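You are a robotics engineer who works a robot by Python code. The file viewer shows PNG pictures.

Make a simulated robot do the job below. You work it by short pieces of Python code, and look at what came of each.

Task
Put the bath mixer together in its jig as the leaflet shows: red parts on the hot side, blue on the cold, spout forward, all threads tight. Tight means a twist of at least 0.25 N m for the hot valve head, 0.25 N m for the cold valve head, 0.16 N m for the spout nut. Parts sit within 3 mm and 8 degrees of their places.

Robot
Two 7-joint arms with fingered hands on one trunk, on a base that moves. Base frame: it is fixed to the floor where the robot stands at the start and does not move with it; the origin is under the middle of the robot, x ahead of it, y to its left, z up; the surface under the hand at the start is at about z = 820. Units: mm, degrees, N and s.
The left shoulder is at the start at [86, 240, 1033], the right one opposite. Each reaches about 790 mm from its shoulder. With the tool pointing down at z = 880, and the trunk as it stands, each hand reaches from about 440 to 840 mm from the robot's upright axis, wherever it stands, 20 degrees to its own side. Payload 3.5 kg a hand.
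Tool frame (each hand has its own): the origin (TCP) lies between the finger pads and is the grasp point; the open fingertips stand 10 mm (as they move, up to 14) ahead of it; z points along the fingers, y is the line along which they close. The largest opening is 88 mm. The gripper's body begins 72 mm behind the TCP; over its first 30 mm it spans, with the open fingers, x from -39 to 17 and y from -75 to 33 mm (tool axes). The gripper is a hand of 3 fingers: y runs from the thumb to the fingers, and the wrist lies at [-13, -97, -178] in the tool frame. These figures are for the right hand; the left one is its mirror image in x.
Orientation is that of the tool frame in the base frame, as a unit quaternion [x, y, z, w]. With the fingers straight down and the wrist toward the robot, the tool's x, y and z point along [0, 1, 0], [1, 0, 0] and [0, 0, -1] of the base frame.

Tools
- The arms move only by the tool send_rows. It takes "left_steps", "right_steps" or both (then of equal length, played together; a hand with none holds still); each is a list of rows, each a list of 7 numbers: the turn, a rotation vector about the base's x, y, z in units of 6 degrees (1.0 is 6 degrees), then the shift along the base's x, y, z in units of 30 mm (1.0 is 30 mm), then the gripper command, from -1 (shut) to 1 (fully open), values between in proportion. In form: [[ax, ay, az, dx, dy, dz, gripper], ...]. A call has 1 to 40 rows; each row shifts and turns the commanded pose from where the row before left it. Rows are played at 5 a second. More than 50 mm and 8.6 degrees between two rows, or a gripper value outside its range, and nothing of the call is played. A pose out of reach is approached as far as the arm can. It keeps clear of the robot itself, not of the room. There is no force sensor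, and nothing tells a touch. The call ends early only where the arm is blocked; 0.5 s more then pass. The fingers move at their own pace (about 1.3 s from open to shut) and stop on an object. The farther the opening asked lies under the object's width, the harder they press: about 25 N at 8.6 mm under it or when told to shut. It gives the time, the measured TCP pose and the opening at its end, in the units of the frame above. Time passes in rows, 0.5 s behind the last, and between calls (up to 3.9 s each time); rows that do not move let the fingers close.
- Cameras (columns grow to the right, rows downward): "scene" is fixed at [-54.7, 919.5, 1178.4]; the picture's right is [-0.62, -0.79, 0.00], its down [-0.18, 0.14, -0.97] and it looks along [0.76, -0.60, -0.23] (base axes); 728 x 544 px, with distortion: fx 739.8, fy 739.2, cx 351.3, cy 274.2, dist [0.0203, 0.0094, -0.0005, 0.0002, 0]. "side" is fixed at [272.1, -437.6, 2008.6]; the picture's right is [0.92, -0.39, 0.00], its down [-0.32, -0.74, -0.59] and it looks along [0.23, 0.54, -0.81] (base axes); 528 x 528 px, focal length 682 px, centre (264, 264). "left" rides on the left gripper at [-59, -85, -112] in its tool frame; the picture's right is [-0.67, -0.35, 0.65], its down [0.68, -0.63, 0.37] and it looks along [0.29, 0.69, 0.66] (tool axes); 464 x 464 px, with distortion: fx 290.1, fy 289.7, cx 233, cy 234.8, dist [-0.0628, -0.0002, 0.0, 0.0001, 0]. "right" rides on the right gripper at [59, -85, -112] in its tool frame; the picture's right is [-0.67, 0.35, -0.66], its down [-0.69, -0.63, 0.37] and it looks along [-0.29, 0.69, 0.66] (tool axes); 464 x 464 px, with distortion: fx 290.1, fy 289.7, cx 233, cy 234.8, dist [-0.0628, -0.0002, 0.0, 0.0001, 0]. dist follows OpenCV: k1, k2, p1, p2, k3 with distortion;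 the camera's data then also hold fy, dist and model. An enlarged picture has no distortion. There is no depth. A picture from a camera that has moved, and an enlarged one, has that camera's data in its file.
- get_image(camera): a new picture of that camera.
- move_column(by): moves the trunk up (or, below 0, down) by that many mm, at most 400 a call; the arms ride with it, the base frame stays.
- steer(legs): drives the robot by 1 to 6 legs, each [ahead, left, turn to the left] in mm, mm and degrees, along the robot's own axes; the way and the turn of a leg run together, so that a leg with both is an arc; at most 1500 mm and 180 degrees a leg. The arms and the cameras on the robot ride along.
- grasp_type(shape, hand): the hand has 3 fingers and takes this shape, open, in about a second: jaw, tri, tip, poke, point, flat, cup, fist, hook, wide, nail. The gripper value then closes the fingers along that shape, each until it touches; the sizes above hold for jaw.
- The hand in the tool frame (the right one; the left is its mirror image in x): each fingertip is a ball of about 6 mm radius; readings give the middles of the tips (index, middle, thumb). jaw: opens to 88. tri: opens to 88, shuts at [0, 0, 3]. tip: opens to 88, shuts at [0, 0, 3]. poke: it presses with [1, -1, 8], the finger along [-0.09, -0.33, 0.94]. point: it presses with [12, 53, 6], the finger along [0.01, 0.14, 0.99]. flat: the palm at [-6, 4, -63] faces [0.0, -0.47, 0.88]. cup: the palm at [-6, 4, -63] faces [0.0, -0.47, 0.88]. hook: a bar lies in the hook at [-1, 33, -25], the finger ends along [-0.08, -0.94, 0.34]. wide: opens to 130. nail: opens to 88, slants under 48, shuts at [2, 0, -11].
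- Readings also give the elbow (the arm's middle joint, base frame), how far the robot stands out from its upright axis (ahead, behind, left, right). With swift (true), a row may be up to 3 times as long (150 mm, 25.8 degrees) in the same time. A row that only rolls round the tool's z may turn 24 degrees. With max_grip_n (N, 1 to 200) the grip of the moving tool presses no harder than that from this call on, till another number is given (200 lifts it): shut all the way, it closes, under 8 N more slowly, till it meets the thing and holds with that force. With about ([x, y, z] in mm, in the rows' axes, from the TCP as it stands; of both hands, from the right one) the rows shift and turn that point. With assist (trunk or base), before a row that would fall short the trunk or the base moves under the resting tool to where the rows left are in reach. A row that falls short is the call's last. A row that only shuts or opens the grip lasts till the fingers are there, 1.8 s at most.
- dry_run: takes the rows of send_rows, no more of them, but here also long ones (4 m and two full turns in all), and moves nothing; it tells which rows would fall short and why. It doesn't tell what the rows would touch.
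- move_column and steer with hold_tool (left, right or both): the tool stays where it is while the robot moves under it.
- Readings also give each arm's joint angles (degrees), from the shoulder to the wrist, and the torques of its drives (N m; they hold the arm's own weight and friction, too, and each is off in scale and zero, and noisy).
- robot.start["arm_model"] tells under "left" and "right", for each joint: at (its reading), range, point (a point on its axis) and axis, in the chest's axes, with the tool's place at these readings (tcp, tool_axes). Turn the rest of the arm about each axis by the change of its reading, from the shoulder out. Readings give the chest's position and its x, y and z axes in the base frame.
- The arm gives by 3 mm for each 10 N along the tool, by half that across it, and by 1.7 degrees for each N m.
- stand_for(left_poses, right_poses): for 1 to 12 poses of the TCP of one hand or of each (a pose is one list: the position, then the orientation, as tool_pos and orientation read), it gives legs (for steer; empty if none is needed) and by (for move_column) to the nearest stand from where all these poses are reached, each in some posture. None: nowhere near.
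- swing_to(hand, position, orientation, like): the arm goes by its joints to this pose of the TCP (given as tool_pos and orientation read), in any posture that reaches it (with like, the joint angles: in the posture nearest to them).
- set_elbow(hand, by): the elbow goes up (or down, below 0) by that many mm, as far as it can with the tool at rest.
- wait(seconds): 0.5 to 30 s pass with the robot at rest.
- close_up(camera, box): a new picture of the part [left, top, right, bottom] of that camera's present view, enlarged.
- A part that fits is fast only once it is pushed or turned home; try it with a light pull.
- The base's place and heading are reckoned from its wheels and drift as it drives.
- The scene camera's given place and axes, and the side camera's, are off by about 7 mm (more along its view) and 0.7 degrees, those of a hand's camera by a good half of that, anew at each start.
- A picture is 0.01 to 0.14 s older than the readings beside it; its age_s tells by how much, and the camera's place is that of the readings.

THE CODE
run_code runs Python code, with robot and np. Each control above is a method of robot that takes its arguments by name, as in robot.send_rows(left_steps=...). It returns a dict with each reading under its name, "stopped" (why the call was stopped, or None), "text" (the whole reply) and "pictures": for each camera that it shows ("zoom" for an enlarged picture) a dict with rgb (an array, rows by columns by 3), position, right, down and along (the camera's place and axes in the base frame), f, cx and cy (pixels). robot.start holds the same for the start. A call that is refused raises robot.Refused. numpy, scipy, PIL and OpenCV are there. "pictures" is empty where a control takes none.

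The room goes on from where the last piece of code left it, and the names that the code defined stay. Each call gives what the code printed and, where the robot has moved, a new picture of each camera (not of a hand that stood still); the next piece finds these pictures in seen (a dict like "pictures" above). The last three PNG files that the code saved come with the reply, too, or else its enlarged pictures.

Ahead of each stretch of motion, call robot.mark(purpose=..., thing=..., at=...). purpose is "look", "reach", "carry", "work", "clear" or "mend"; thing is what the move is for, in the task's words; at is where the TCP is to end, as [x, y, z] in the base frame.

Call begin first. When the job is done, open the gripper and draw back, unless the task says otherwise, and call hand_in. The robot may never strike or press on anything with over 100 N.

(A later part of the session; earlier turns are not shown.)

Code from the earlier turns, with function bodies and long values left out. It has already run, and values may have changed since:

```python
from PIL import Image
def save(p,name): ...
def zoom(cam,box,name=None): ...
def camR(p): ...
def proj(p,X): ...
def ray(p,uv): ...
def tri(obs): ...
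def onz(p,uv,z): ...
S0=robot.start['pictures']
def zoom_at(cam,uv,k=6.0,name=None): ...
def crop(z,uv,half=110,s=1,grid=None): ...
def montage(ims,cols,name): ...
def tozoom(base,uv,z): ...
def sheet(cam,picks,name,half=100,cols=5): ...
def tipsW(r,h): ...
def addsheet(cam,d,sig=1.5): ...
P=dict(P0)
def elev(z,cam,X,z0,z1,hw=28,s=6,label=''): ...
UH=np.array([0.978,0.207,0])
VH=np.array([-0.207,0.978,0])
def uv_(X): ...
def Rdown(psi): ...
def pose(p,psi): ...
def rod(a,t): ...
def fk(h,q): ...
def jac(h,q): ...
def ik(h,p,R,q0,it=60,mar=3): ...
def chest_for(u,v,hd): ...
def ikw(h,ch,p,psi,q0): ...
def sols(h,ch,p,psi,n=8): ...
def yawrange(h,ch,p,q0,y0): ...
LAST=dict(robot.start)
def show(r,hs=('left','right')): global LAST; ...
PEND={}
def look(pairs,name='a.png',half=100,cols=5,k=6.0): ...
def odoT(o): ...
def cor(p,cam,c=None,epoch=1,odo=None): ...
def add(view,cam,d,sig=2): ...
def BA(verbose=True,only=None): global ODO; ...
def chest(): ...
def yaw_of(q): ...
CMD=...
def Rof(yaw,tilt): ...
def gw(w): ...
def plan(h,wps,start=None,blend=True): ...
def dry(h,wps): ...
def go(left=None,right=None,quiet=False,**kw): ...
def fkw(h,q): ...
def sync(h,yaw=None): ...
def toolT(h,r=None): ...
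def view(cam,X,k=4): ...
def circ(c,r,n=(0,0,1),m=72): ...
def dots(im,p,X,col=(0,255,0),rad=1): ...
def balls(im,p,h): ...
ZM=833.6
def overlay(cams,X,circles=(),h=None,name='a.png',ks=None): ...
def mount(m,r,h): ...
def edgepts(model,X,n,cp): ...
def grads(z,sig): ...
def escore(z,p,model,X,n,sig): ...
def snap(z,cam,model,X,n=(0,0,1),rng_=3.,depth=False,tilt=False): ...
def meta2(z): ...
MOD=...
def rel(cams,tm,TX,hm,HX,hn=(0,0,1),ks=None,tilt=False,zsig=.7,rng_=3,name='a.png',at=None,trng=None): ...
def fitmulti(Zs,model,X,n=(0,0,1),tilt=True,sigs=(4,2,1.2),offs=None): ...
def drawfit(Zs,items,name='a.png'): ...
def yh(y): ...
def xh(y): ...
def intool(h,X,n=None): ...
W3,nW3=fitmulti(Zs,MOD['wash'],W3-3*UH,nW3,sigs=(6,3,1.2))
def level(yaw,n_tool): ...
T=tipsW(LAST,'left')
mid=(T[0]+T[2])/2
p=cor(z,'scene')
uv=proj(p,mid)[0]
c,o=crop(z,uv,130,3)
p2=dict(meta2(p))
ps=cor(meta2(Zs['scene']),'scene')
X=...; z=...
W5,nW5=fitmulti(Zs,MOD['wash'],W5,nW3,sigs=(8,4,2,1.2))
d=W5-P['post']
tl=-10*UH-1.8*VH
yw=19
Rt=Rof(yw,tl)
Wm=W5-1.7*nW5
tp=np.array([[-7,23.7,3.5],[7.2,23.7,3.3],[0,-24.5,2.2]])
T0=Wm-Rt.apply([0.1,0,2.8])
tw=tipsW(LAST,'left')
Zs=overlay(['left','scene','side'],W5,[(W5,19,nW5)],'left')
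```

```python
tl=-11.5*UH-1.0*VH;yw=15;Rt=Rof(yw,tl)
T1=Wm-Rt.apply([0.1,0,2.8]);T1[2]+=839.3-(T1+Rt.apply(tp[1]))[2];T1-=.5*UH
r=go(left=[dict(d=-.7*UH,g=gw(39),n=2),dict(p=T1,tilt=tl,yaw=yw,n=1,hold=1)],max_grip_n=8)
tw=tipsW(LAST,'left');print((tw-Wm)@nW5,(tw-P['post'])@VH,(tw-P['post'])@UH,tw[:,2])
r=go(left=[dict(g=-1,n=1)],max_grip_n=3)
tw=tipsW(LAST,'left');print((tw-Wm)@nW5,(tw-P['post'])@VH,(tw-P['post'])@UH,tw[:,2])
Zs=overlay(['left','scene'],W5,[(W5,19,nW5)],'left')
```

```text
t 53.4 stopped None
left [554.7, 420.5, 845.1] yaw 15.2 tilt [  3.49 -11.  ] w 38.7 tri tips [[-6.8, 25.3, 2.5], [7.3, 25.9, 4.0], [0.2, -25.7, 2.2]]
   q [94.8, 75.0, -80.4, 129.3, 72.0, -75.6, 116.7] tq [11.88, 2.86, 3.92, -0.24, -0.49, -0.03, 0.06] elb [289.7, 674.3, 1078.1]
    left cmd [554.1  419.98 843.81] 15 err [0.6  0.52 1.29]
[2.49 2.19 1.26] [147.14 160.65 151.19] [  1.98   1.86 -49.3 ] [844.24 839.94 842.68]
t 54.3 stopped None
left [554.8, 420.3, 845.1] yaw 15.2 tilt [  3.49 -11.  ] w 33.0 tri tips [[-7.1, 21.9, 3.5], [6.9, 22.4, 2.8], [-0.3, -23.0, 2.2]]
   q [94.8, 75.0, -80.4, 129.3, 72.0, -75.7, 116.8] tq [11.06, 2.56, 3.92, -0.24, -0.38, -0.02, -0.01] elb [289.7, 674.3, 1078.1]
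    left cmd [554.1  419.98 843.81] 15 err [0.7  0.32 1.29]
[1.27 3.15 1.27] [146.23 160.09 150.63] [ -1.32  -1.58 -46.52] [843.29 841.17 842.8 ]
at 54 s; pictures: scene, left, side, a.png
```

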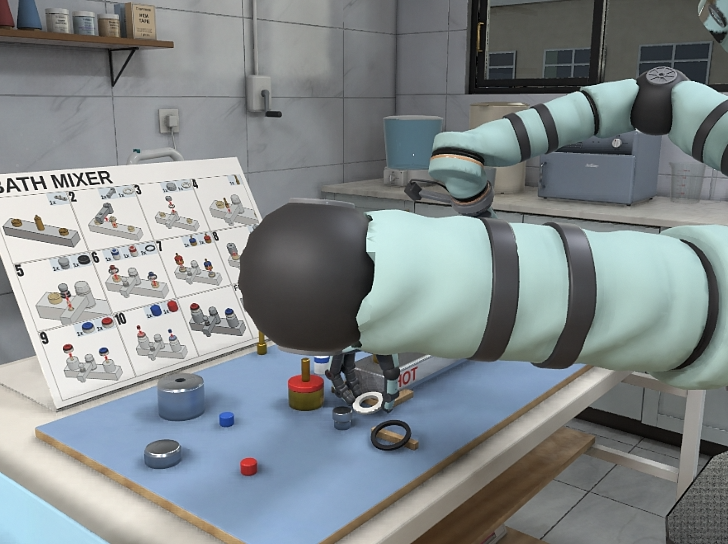

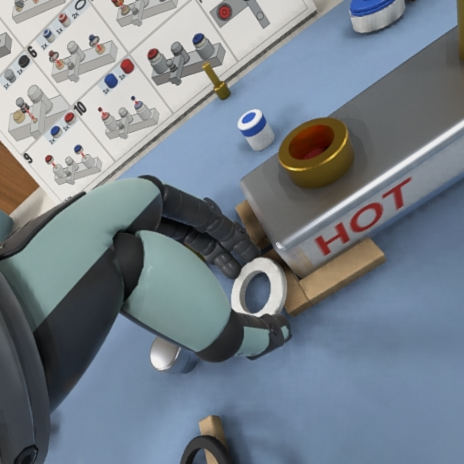

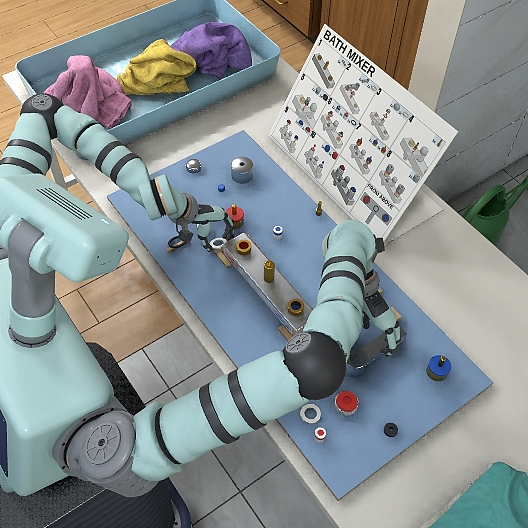

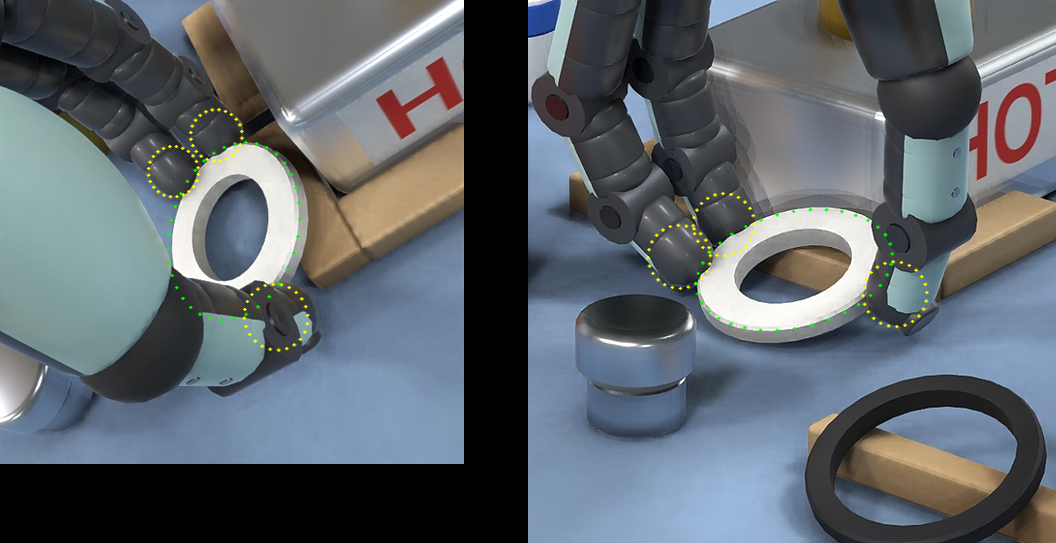

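```python
r=go(left=[dict(d=(0,0,-1.6),n=1,hold=1)],max_grip_n=2)
tw=tipsW(LAST,'left');print((tw-Wm)@nW5,tw[:,2])
r=go(left=[dict(d=(0,0,9),n=2,hold=1)])
Zs={c:view(c,W5+[0,0,8],k) for c,k in(('left',3),('scene',6),('side',6))}
W4,nW4=fitmulti(Zs,MOD['wash'],W5+[0,0,8],nW5,sigs=(6,3,1.2));print(W4,nW4,intool('left',W4,nW4),(tipsW(LAST,'left')-W4)@nW4+1.7);drawfit(Zs,[(MOD['wash'],W4,nW4)])
```

```text
t 55.0 stopped None
left [555.5, 419.9, 843.4] yaw 15.2 tilt [  3.65 -10.98] w 32.3 tri tips [[-7.1, 21.9, 3.5], [6.9, 22.4, 2.8], [-1.0, -23.6, 3.2]]
   q [94.6, 74.8, -80.4, 129.2, 71.6, -75.6, 116.9] tq [10.1, 2.09, 2.94, 0.28, 0.19, 0.06, 0.01] elb [291.7, 676.9, 1078.1]
    left cmd [554.1  419.98 842.21] 15 err [ 1.4  -0.08  1.19]
[-0.44  1.43 -1.64] [841.66 839.53 840.19]
t 55.7 stopped None
left [552.8, 419.7, 851.5] yaw 15.2 tilt [  3.58 -11.07] w 32.0 tri tips [[-7.1, 22.2, 4.7], [7.2, 21.5, 3.7], [-1.0, -23.6, 3.2]]
   q [95.5, 75.6, -79.9, 129.7, 73.4, -76.0, 116.4] tq [11.32, 2.39, 3.87, -0.83, -0.4, -0.01, -0.01] elb [288.4, 676.7, 1078.7]
    left cmd [554.1  419.98 851.21] 15 err [-1.3  -0.28  0.29]
[553.63 421.01 847.62] [-0.03  0.37  0.93] (array([1.82, 1.11, 3.6 ]), array([ 0.17,  0.07, -0.98])) [ 0.63  4.03 -0.22]
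at 56 s; pictures: scene, left, side, a.png
```

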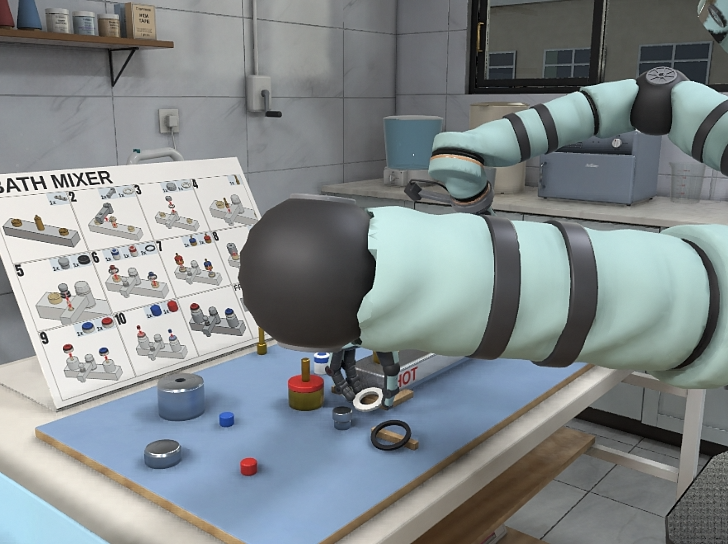

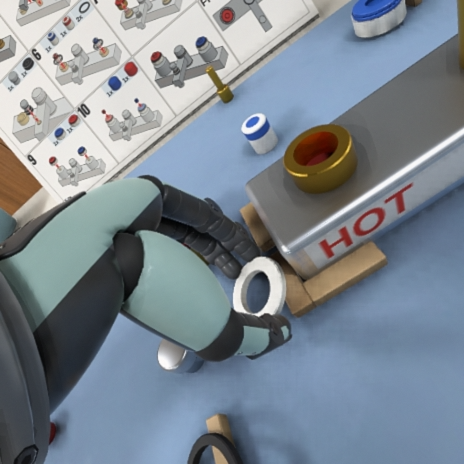

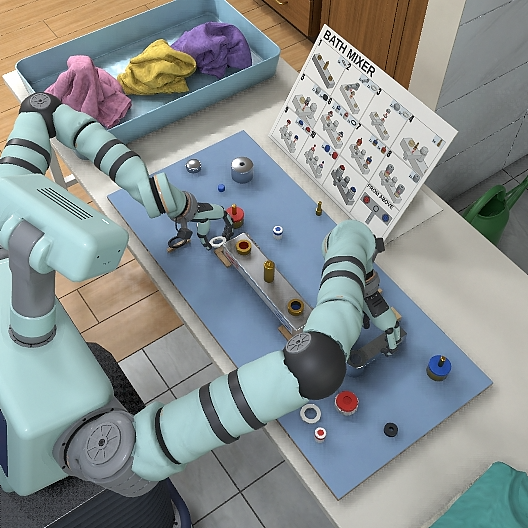

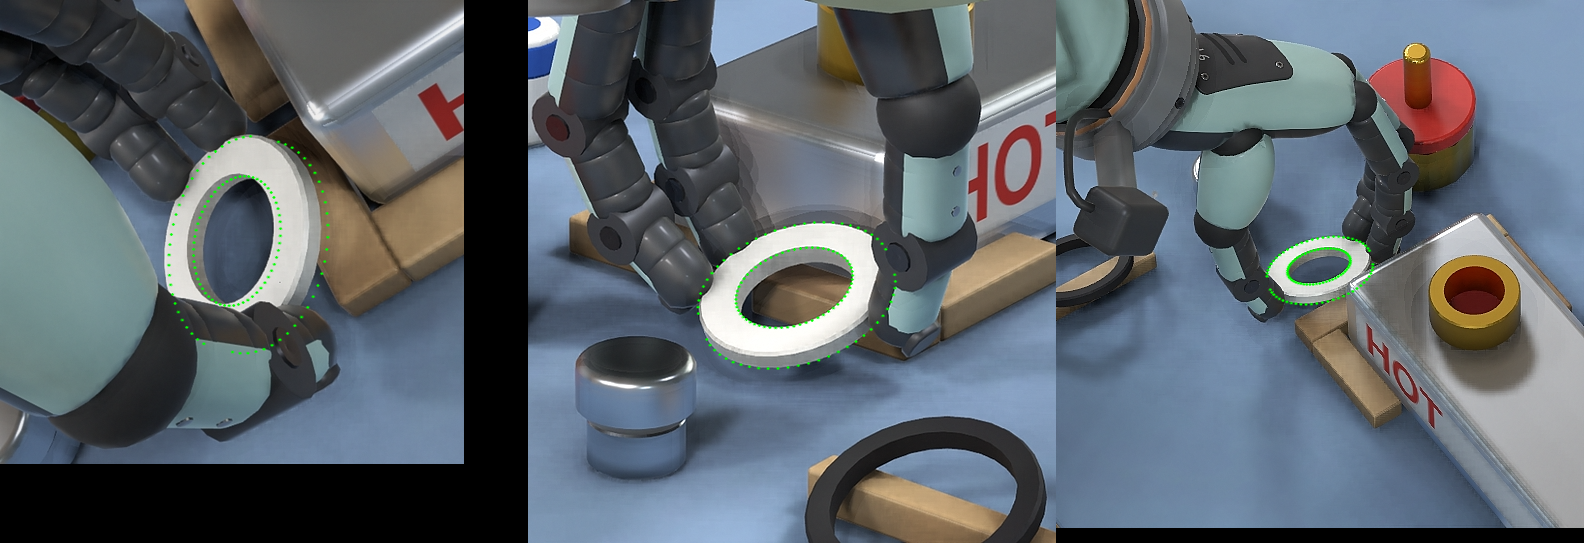

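```python
tl=-24*UH-0.5*VH;yw=15;Rt=Rof(yw,tl)
tp=np.array([[-7.1,22,3.8],[7.1,22,3.4],[-.7,-23.5,2.8]])
T1=Wm-4*UH+2.5*VH-Rt.apply([0.1,0,3.2]);T1[2]+=838.8-(T1+Rt.apply(tp[1]))[2]
tw=T1+Rt.apply(tp);print(T1,(tw-P['post'])@VH,(tw-P['post'])@UH,tw[:,2])
r=go(left=[dict(p=T1+[0,0,2],tilt=tl,n=2),dict(p=T1,n=1,hold=1)])
Wg=T1+Rt.apply([0,0,1]);Zs={c:view(c,Wg,k) for c,k in(('left',3),('scene',6),('side',6))}
W4,nW4=fitmulti({c:Zs[c] for c in('scene','side')},MOD['wash'],Wg,nW4,sigs=(6,3,1.2));print(W4,nW4,intool('left',W4,nW4),(tipsW(LAST,'left')-W4)@nW4+1.7);drawfit(Zs,[(MOD['wash'],W4,nW4)])
```

```text
[550.03 422.44 845.08] [148.82 161.93 152.77] [ -5.49  -6.22 -51.25] [844.21 838.8  843.12]
t 56.6 stopped None
left [549.7, 422.9, 846.1] yaw 15.0 tilt [  5.49 -22.68] w 31.7 tri tips [[-7.4, 20.8, 4.6], [6.7, 21.5, 3.8], [-1.0, -23.6, 3.2]]
   q [87.5, 81.5, -76.3, 129.9, 66.5, -58.1, 112.8] tq [9.63, 3.34, 3.37, 0.36, -0.17, -0.02, 0.04] elb [258.9, 693.3, 1070.7]
    left cmd [550.03 422.44 845.08] 15 err [-0.33  0.46  1.02]
[550.6  420.85 843.37] [0.07 0.34 0.94] (array([-0.91,  0.37,  3.39]), array([-0.09,  0.14, -0.99])) [ 4.04  3.61 -1.54]
at 57 s; pictures: scene, left, side, a.png
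```

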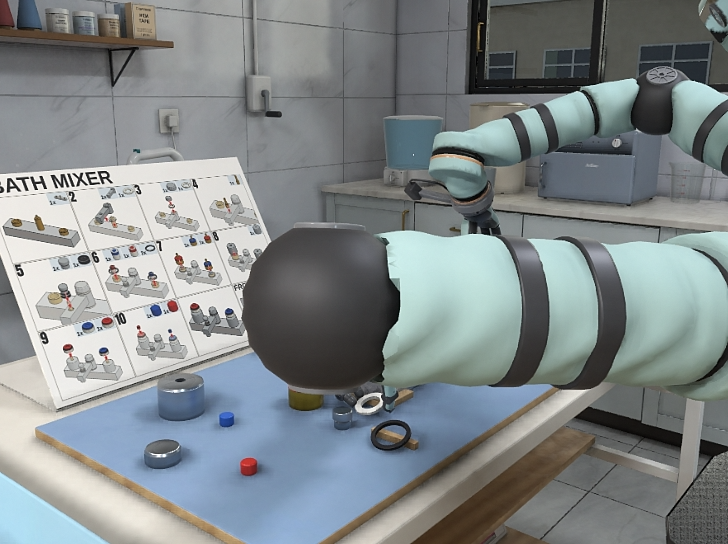

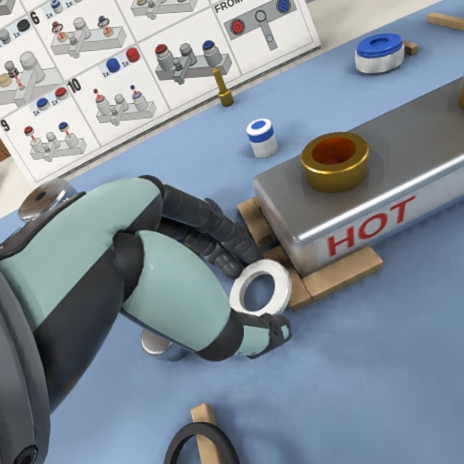

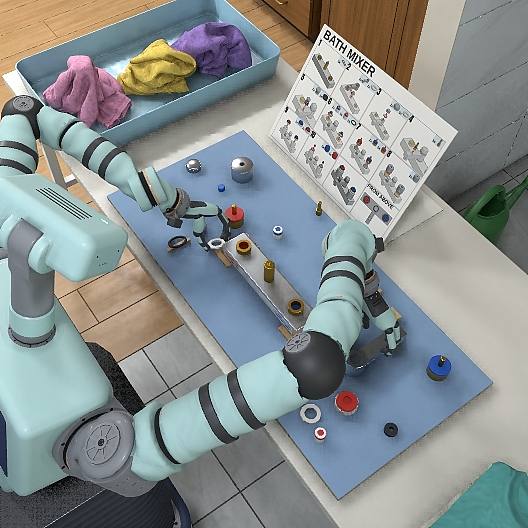

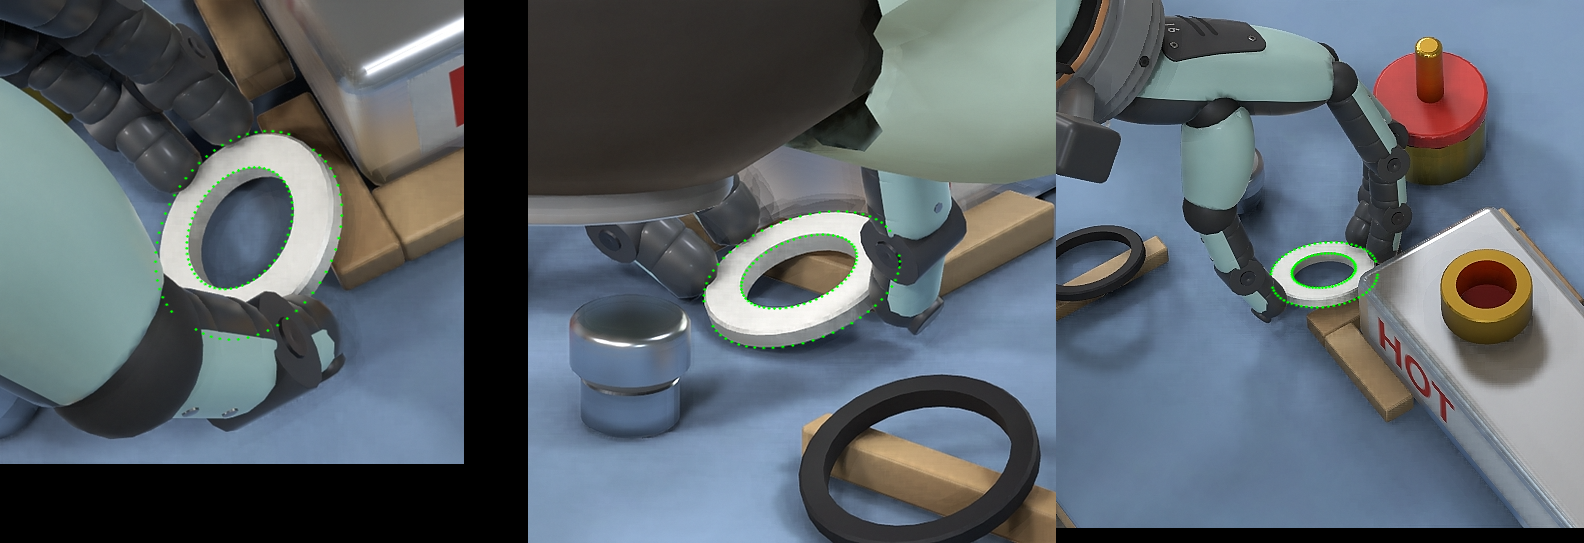

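```python
robot.mark(purpose='mend',thing='white washer',at=[552,417,843])
r=go(left=[dict(d=-4.5*VH+2*UH+[0,0,2.5],n=1,hold=1),dict(g=gw(52),n=1),dict(d=(0,0,20),tilt=-5*UH,yaw=12,n=3)],max_grip_n=200,quiet=True)
r=show(robot.grasp_type(shape='tip',hand='left'),['left']);CMD['left']['g']=1
Wg=np.array([553,417,842.5]);Zs={c:view(c,Wg,k) for c,k in(('left',3),('scene',6),('side',6))}
W5,nW5=fitmulti(Zs,MOD['wash'],Wg,nW5,sigs=(8,4,2,1.2));d=W5-P['post'];print(W5,nW5,d@UH,d@VH);drawfit(Zs,[(MOD['wash'],W5,nW5)])
```

```text
left cmd [552.91 418.45 867.58] 12 err [ 0.39 -0.25  0.62]
t 60.3 stopped None
left [553.5, 418.2, 868.0] yaw 12.1 tilt [ 1.08 -4.85] w 78.8 tip tips [[-0.7, 48.1, 1.6], [7.8, -3.0, -36.9], [0.6, -49.5, 0.4]]
   q [100.9, 73.2, -81.6, 128.4, 80.3, -82.1, 112.5] tq [11.84, 2.39, 3.94, -0.84, -0.45, -0.05, 0.01] elb [301.2, 665.0, 1100.9]
[552.42 419.52 842.37] [-0.05  0.27  0.96] -26.114662657245564 152.38544111246736
at 61 s; pictures: scene, left, side, a.png
```

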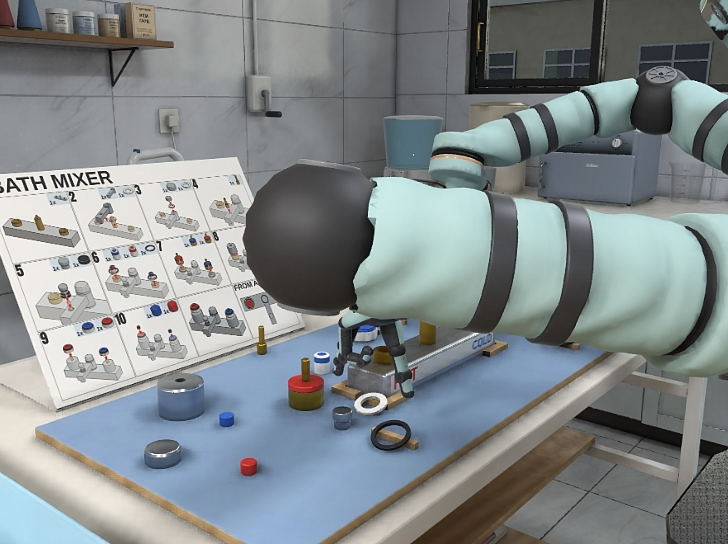

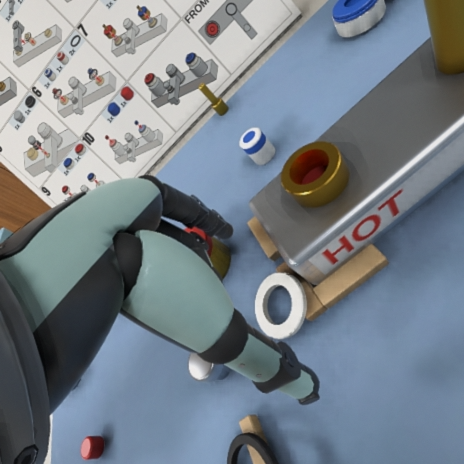

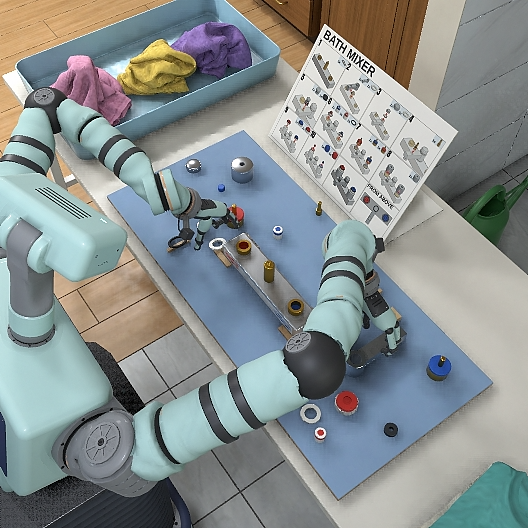

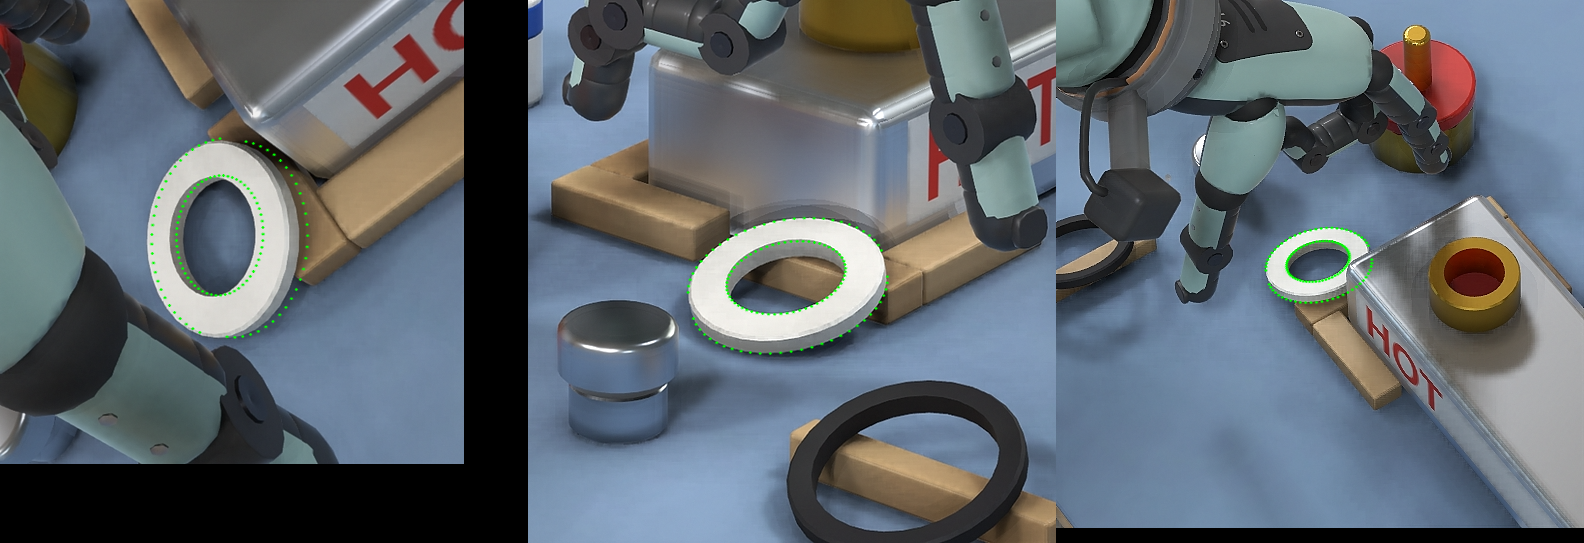

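```python
import glob
MG={'left':(np.array([-59.,-85.3,-111.]),np.array([[-0.6703,-0.3494,0.6547],[0.6855,-0.6293,0.366],[0.2841,0.6941,0.6614]])),
    'right':(np.array([58.3,-84.8,-112.2]),np.array([[-0.670,0.3487,-0.6554],[-0.6852,-0.6303,0.365],[-0.2858,0.6936,0.6612]]))}
def cmdT(h): return CMD[h]['p'].copy(),Rof(CMD[h]['yaw'],CMD[h]['tilt']).as_matrix()
def recam(z,h,T=None):
    p,R=T or cmdT(h);q=dict(z);q['position']=p+R@MG[h][0];q['right'],q['down'],q['along']=MG[h][1]@R.T;return q
print(mount(Zs['left'],LAST,'left')[0],cmdT('left')[1].T@(Zs['left']['position']-cmdT('left')[0]))
for nm,z in(('given',Zs['left']),('cmd',recam(Zs['left'],'left'))):
    Y,_,_=snap(z,'left',MOD['wash'],W5,nW5);print(nm,Y-W5)
look([('left',n) for n in ['hot','cartB','hdlB','capR','pin']],half=120,k=3)
for n in ['hot','cartB','hdlB','capR','pin']:
    z,o,w=PEND[n,'left'];print(n,proj(cor(recam(z,'left'),'left'),P[n])[0]-o)
```

```text
[ -57.36  -85.17 -111.51] [ -57.96  -84.65 -111.79]
given [0.01 1.22 0.53]
cmd [-0.59 -0.36 -0.44]
hot [109.38 120.24]
cartB [113.15 120.36]
hdlB [113.34 120.65]
capR [112.48 119.21]
pin [114.61 119.92]
at 63 s; pictures: a.png
```

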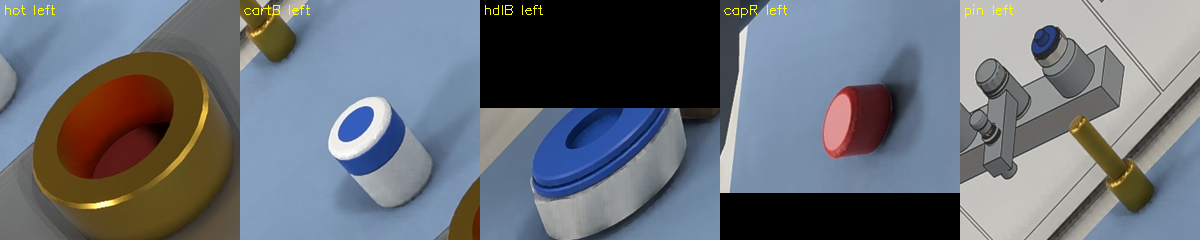

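```python
Wm=W5-1.7*nW5;tl=-5*UH-1.0*VH;yw=12;Rt=Rof(yw,tl)
T0=Wm-Rt.apply([0,0,2.8])+[0,0,-.4];print(T0)
r=go(left=[dict(g=gw(45),p=T0+[0,0,16],tilt=tl,n=3),dict(p=T0+[0,0,3],n=2),dict(p=T0,n=1,hold=2)])
def tipsC(h):
    p,R=cmdT(h);return p+np.array(LAST[h+'_fingertips'])@R.T
def balls(im,p,h,T=None):
    for t in (tipsC(h) if T is None else T): dots(im,p,circ(t,6,t-p['position'],24),(255,255,0),.8)
def big(cam,X,items=(),h=None,k=6,half=170,s=2,use_cmd=True,T=None):
    z=view(cam,X,k)
    if cam in('left','right') and use_cmd: z=recam(z,cam)
    p=cor(meta2(z),cam);c,o=crop(z,proj(p,X)[0],half,s);p['f']*=s;p['cx']=(p['cx']-o[0])*s;p['cy']=(p['cy']-o[1])*s
    if h: balls(c,p,h,T)
    for m,Y,n in items: dots(c,p,edgepts(m,np.array(Y),n,p['position'])[0][::2],rad=.9)
    return c,p
B={c:big(c,Wm,[(MOD['wash'],W5,nW5)],'left',k=k,half=hf,s=s) for c,k,hf,s in(('left',2.4,190,1.5),('scene',6,190,1.5),('side',6,114,2.5))}
montage([b[0] for b in B.values()],3,'a.png')
tw=tipsC('left');print((tw-Wm)@nW5,(tw-Wm)@VH,tw[:,2])
```

```text
[552.4  419.28 843.13]
t 66.8 stopped None
left [552.8, 420.0, 841.9] yaw 12.1 tilt [ 1.73 -4.78] w 44.1 tip tips [[-0.6, 27.7, 2.4], [8.1, -3.1, -39.2], [0.1, -29.4, 2.9]]
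   q [97.1, 72.0, -82.4, 128.5, 74.3, -81.1, 114.3] tq [11.62, 2.35, 3.91, -0.48, -0.41, -0.04, 0.01] elb [304.7, 667.8, 1081.6]
    left cmd [552.4  419.28 843.13] 12 err [ 0.4   0.72 -1.23]
[ 0.68 42.28 -1.3 ] [-0.52 11.72  0.04] [841.27 881.41 839.72]
at 67 s; pictures: scene, left, side, a.png
```

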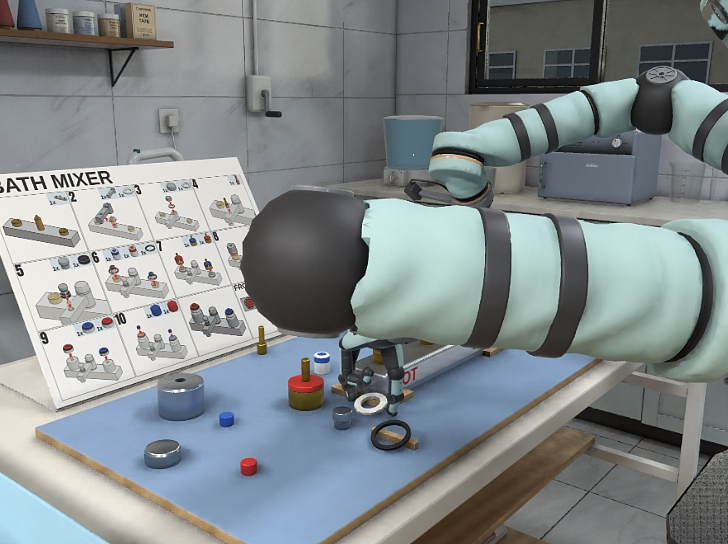

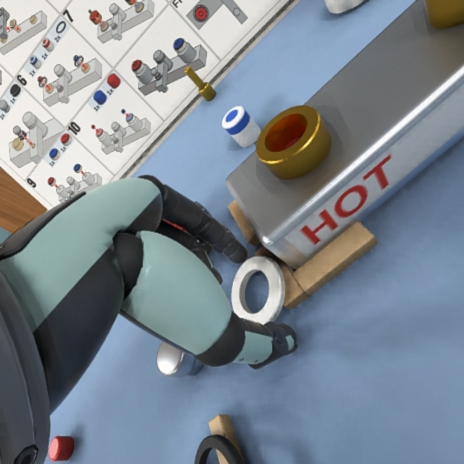

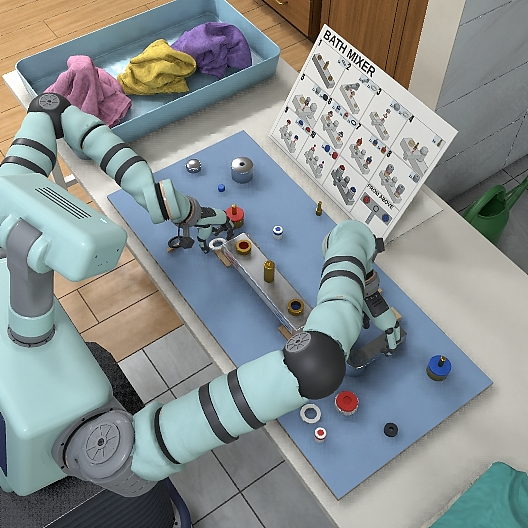

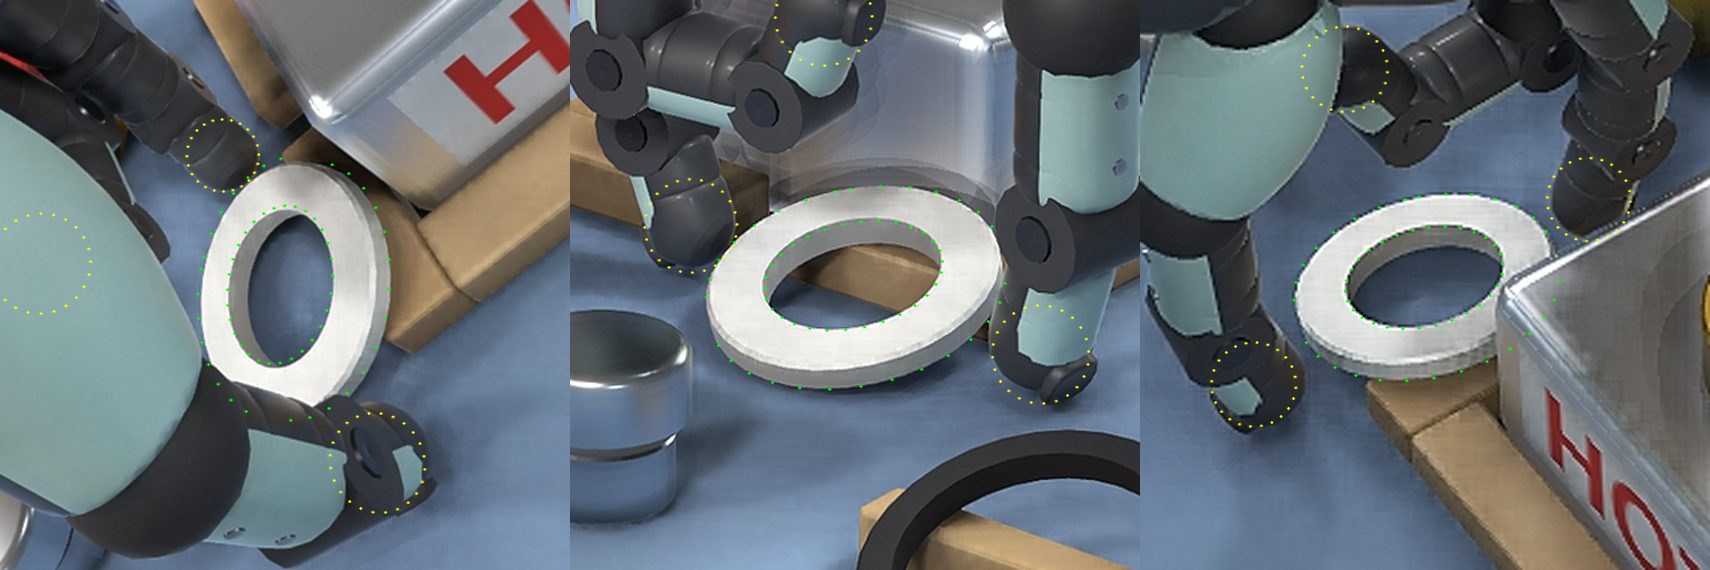

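```python
tl=-5*UH+1.0*VH
r=go(left=[dict(d=np.array([0,0,-.7])+.2*VH,tilt=tl,g=gw(40),n=2),dict(g=gw(24),n=1)],max_grip_n=2)
p,R=cmdT('left');a=R.T@(Wm-p);b=R.T@nW5;print(a,b)
B={c:big(c,Wm,[(MOD['wash'],W5,nW5)],'left',k=k,half=hf,s=s) for c,k,hf,s in(('left',2.4,190,1.5),('scene',6,190,1.5),('side',6,114,2.5))}
montage([x[0] for x in B.values()],3,'a.png')
```

```text
t 68.4 stopped None
left [552.7, 420.7, 842.1] yaw 11.9 tilt [ 0.23 -5.35] w 36.9 tip tips [[0.0, 24.3, 3.3], [8.0, -2.7, -41.3], [0.5, -24.3, 1.9]]
   q [97.3, 72.1, -82.3, 127.7, 76.3, -80.3, 112.8] tq [11.11, 2.35, 3.31, 0.13, 0.07, -0.05, -0.02] elb [305.3, 667.7, 1084.1]
    left cmd [552.36 419.48 842.43] 12 err [ 0.34  1.22 -0.33]
[-0.3   0.08  1.72] [ 0.19 -0.01 -0.98]
at 68 s; pictures: scene, left, side, a.png
```

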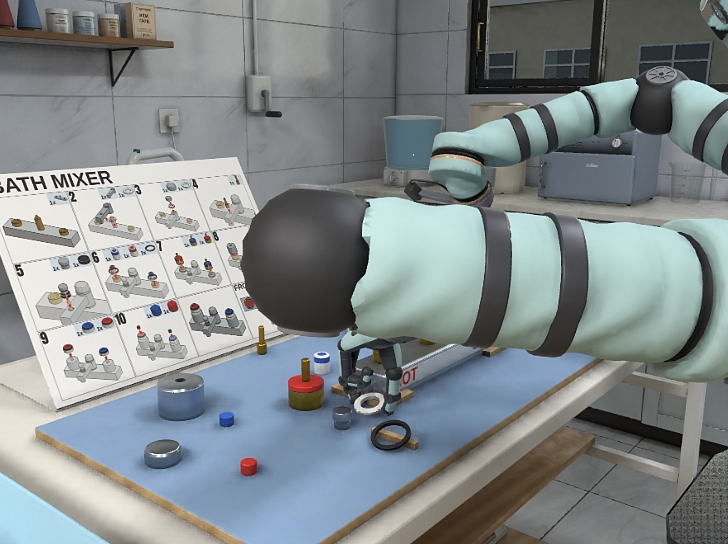

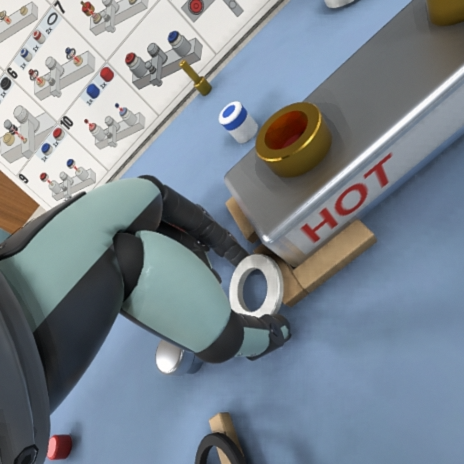

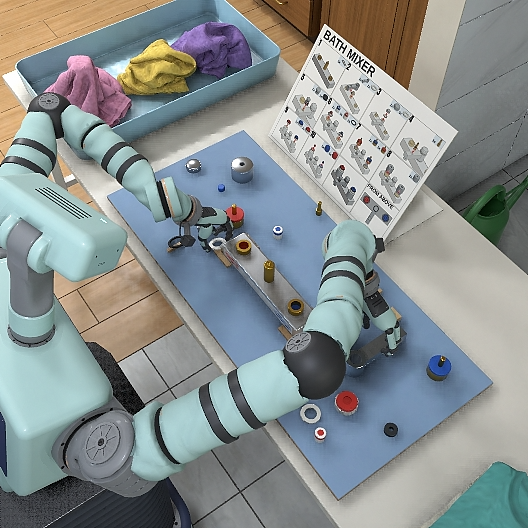

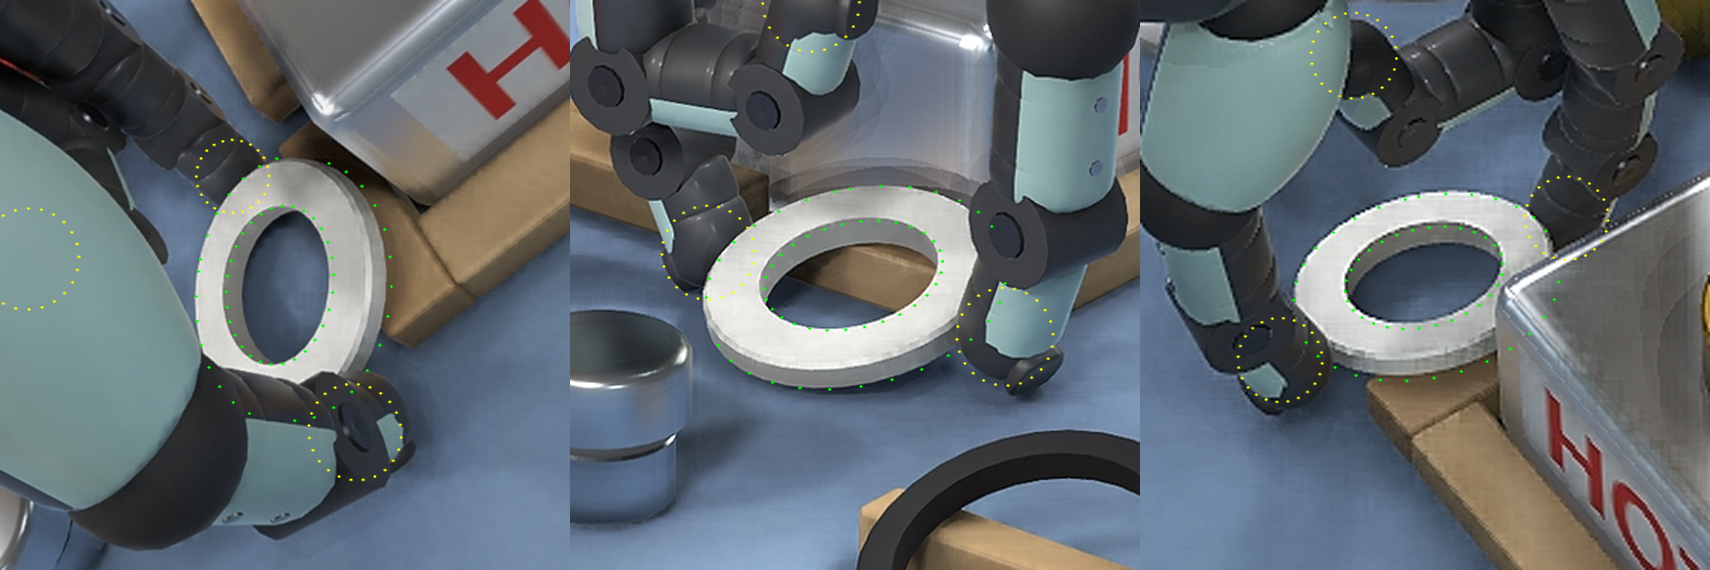

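```python
robot.mark(purpose='carry',thing='white washer',at=[609.5,275.8,910])
r=go(left=[dict(d=(0,0,10),n=2)])
Wg=W5+[0,0,10];Zs={c:view(c,Wg,k) for c,k in(('left',3),('scene',6),('side',6))};Zs['left']=recam(Zs['left'],'left')
W4,nW4=fitmulti(Zs,MOD['wash'],Wg,nW5,sigs=(6,3,1.2));p,R=cmdT('left');print(W4,nW4,R.T@(W4-1.7*nW4-p),R.T@nW4);drawfit(Zs,[(MOD['wash'],W4,nW4)])
```

```text
t 69.2 stopped None
left [551.0, 420.3, 852.6] yaw 11.9 tilt [ 0.14 -5.27] w 35.9 tip tips [[0.0, 24.3, 3.3], [7.7, -3.6, -41.7], [0.0, -23.8, 2.6]]
   q [98.6, 72.7, -81.8, 127.8, 78.6, -80.9, 112.2] tq [12.22, 2.69, 3.92, -0.61, -0.42, -0.03, -0.01] elb [300.2, 668.4, 1091.1]
    left cmd [552.36 419.48 852.43] 12 err [-1.36  0.82  0.17]
[551.98 420.24 852.01] [-0.05  0.29  0.96] [ 0.5  -0.19  2.02] [ 0.21 -0.01 -0.98]
at 69 s; pictures: scene, left, side, a.png
```

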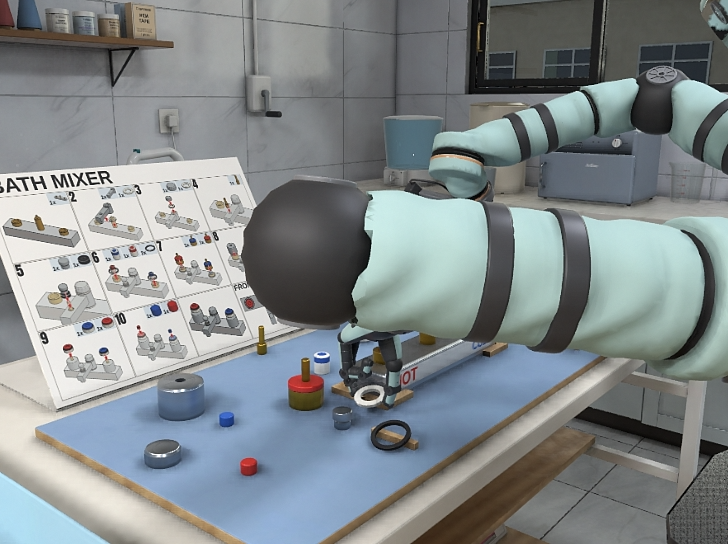

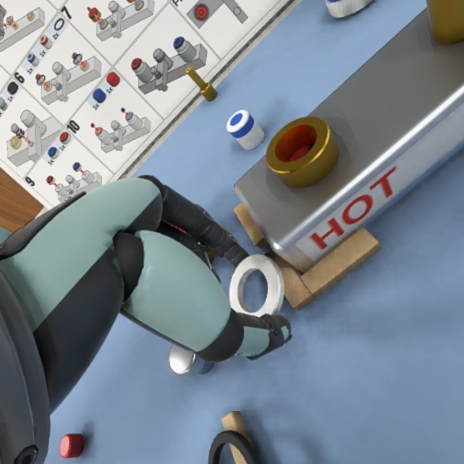

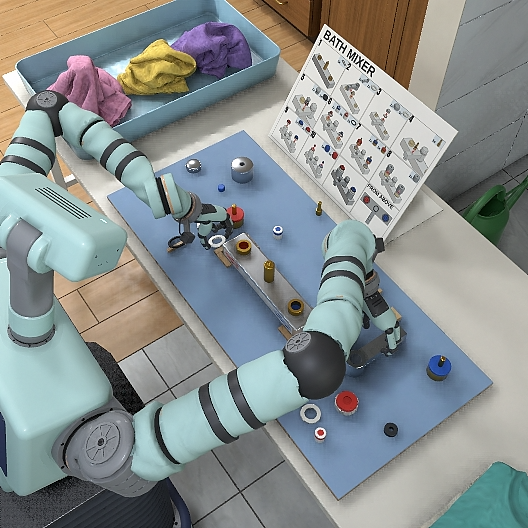

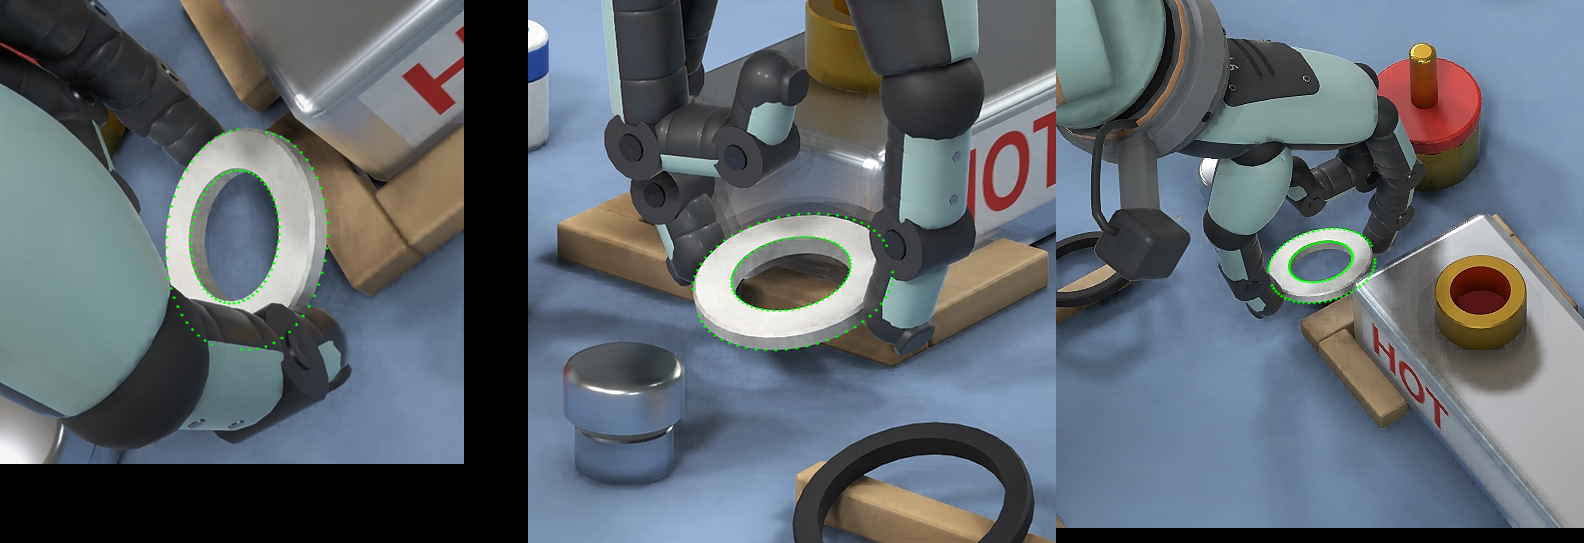

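```python
a=R.T@(W4-p);b=R.T@nW4;yw=5;tl=level(yw,b);Rt=Rof(yw,tl)
Tp=np.array([*P['post'][:2],939])-Rt.apply(a)
r=go(left=[dict(d=(0,0,45),n=2,via=1),dict(p=Tp+[-5,20,4],yaw=yw,tilt=tl,n=4,via=1),dict(p=Tp,n=1),dict(d=(0,0,-14),n=2)])
H=rel(['left','side','scene'],MOD['post'],P['post'],MOD['wash'],CMD['left']['p']+Rt.apply(a),tilt=True)
```

```text
t 72.0 stopped None
left [609.7, 274.7, 926.1] yaw 4.9 tilt [-1.46 11.72] w 35.8 tip tips [[0.0, 24.3, 3.3], [7.7, -3.6, -41.7], [0.0, -23.8, 2.6]]
   q [123.4, 39.5, -87.1, 102.9, 102.1, -101.7, 112.8] tq [14.83, 3.12, 4.04, -2.31, -0.48, -0.15, -0.02] elb [409.2, 509.3, 1153.7]
    left cmd [609.82 274.91 925.17] 5 err [-0.12 -0.21  0.93]
left target off [-0.06  0.2   0.13] held d [0.52 0.95 1.17] at guess z -> [1.37 1.92 0.  ] tilt [ 0.1 -0.3]
side target off [ 0.2  -0.09  0.  ] held d [0.6  1.16 0.94] at guess z -> [ 0.89  1.78 -0.  ] tilt [0. 0.]
scene target off [0.11 0.07 0.11] held d [0.8  0.41 1.03] at guess z -> [ 3.49 -2.23  0.  ] tilt [0. 0.]
held at [610.03 276.72 926.12] held-target [ 0.49  0.92 -2.76] res [ 1.6  0.   0.1 -0.   0.3 -0.   0.4 -0.5  0.2]
at 72 s; pictures: scene, left, side, a.png
```

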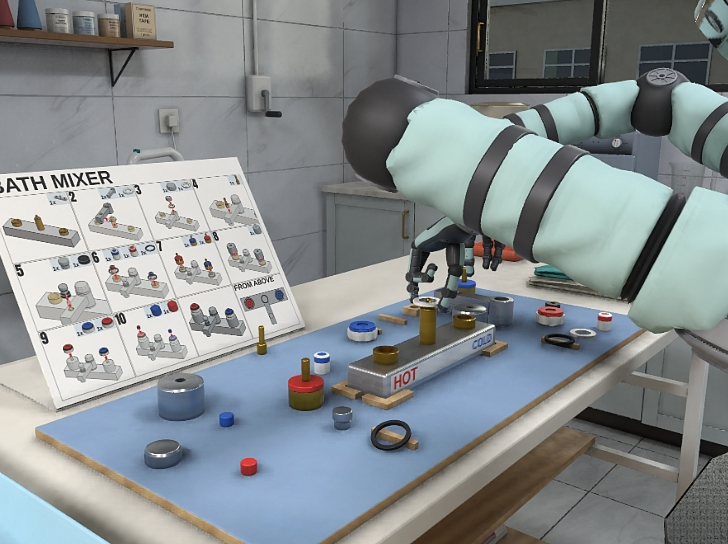

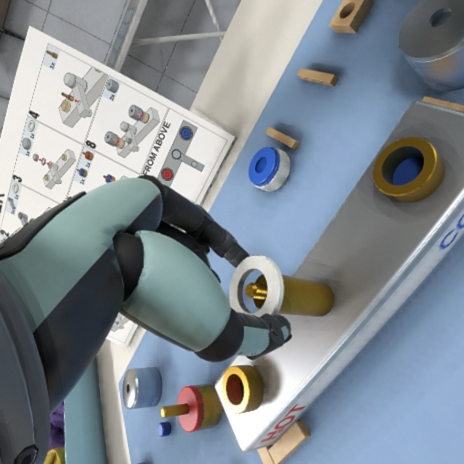

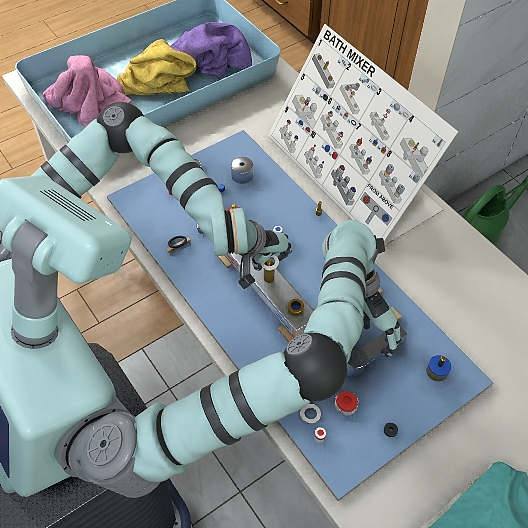

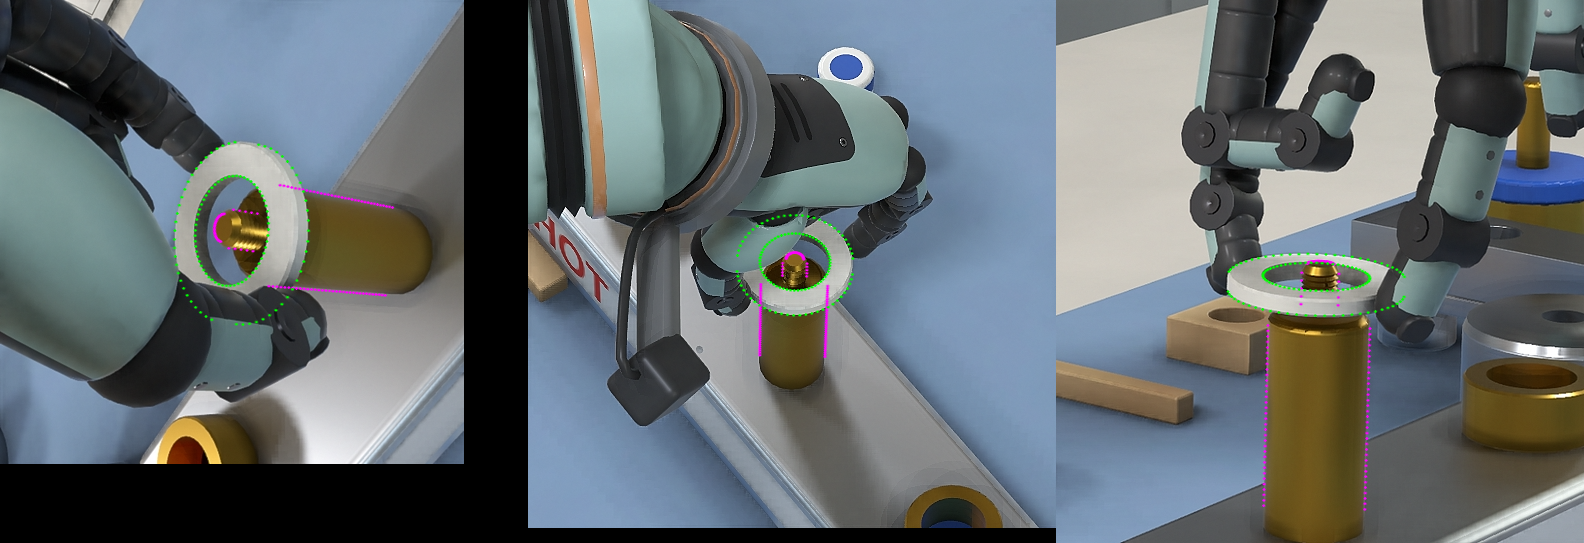

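```python
d=P['post']-H;d[2]=-2
r=go(left=[dict(d=d,n=1,hold=1),dict(d=(0,0,-7),n=3),dict(d=(0,0,-8),n=2)],quiet=True)
Wg=np.array([*P['post'][:2],909]);c1,_=big('scene',Wg,[(MOD['wash'],Wg,(0,0,1))],half=200,s=1)
robot.mark(purpose='clear',thing='white washer',at=[609.5,275.8,960])
r=go(left=[dict(g=gw(50),n=1,hold=1)],max_grip_n=200)
Wg=np.array([*P['post'][:2],873]);c2,_=big('scene',Wg,[(MOD['wash'],Wg,(0,0,1))],half=200,s=1)
montage([c1,c2],2,'a.png')
```

```text
left cmd [609.33 273.99 908.17] 5 err [ 0.47 -0.39  0.13]
t 75.2 stopped None
left [609.7, 273.2, 908.7] yaw 4.9 tilt [-1.46 11.72] w 48.9 tip tips [[0.1, 29.6, 3.1], [8.5, -3.2, -40.6], [-0.6, -32.0, 2.7]]
   q [121.9, 38.5, -88.0, 103.2, 99.8, -100.9, 113.9] tq [14.72, 2.98, 3.98, -2.29, -0.48, -0.14, 0.02] elb [415.2, 506.7, 1140.2]
    left cmd [609.33 273.99 908.17] 5 err [ 0.37 -0.79  0.53]
at 75 s; pictures: scene, left, side, a.png
```

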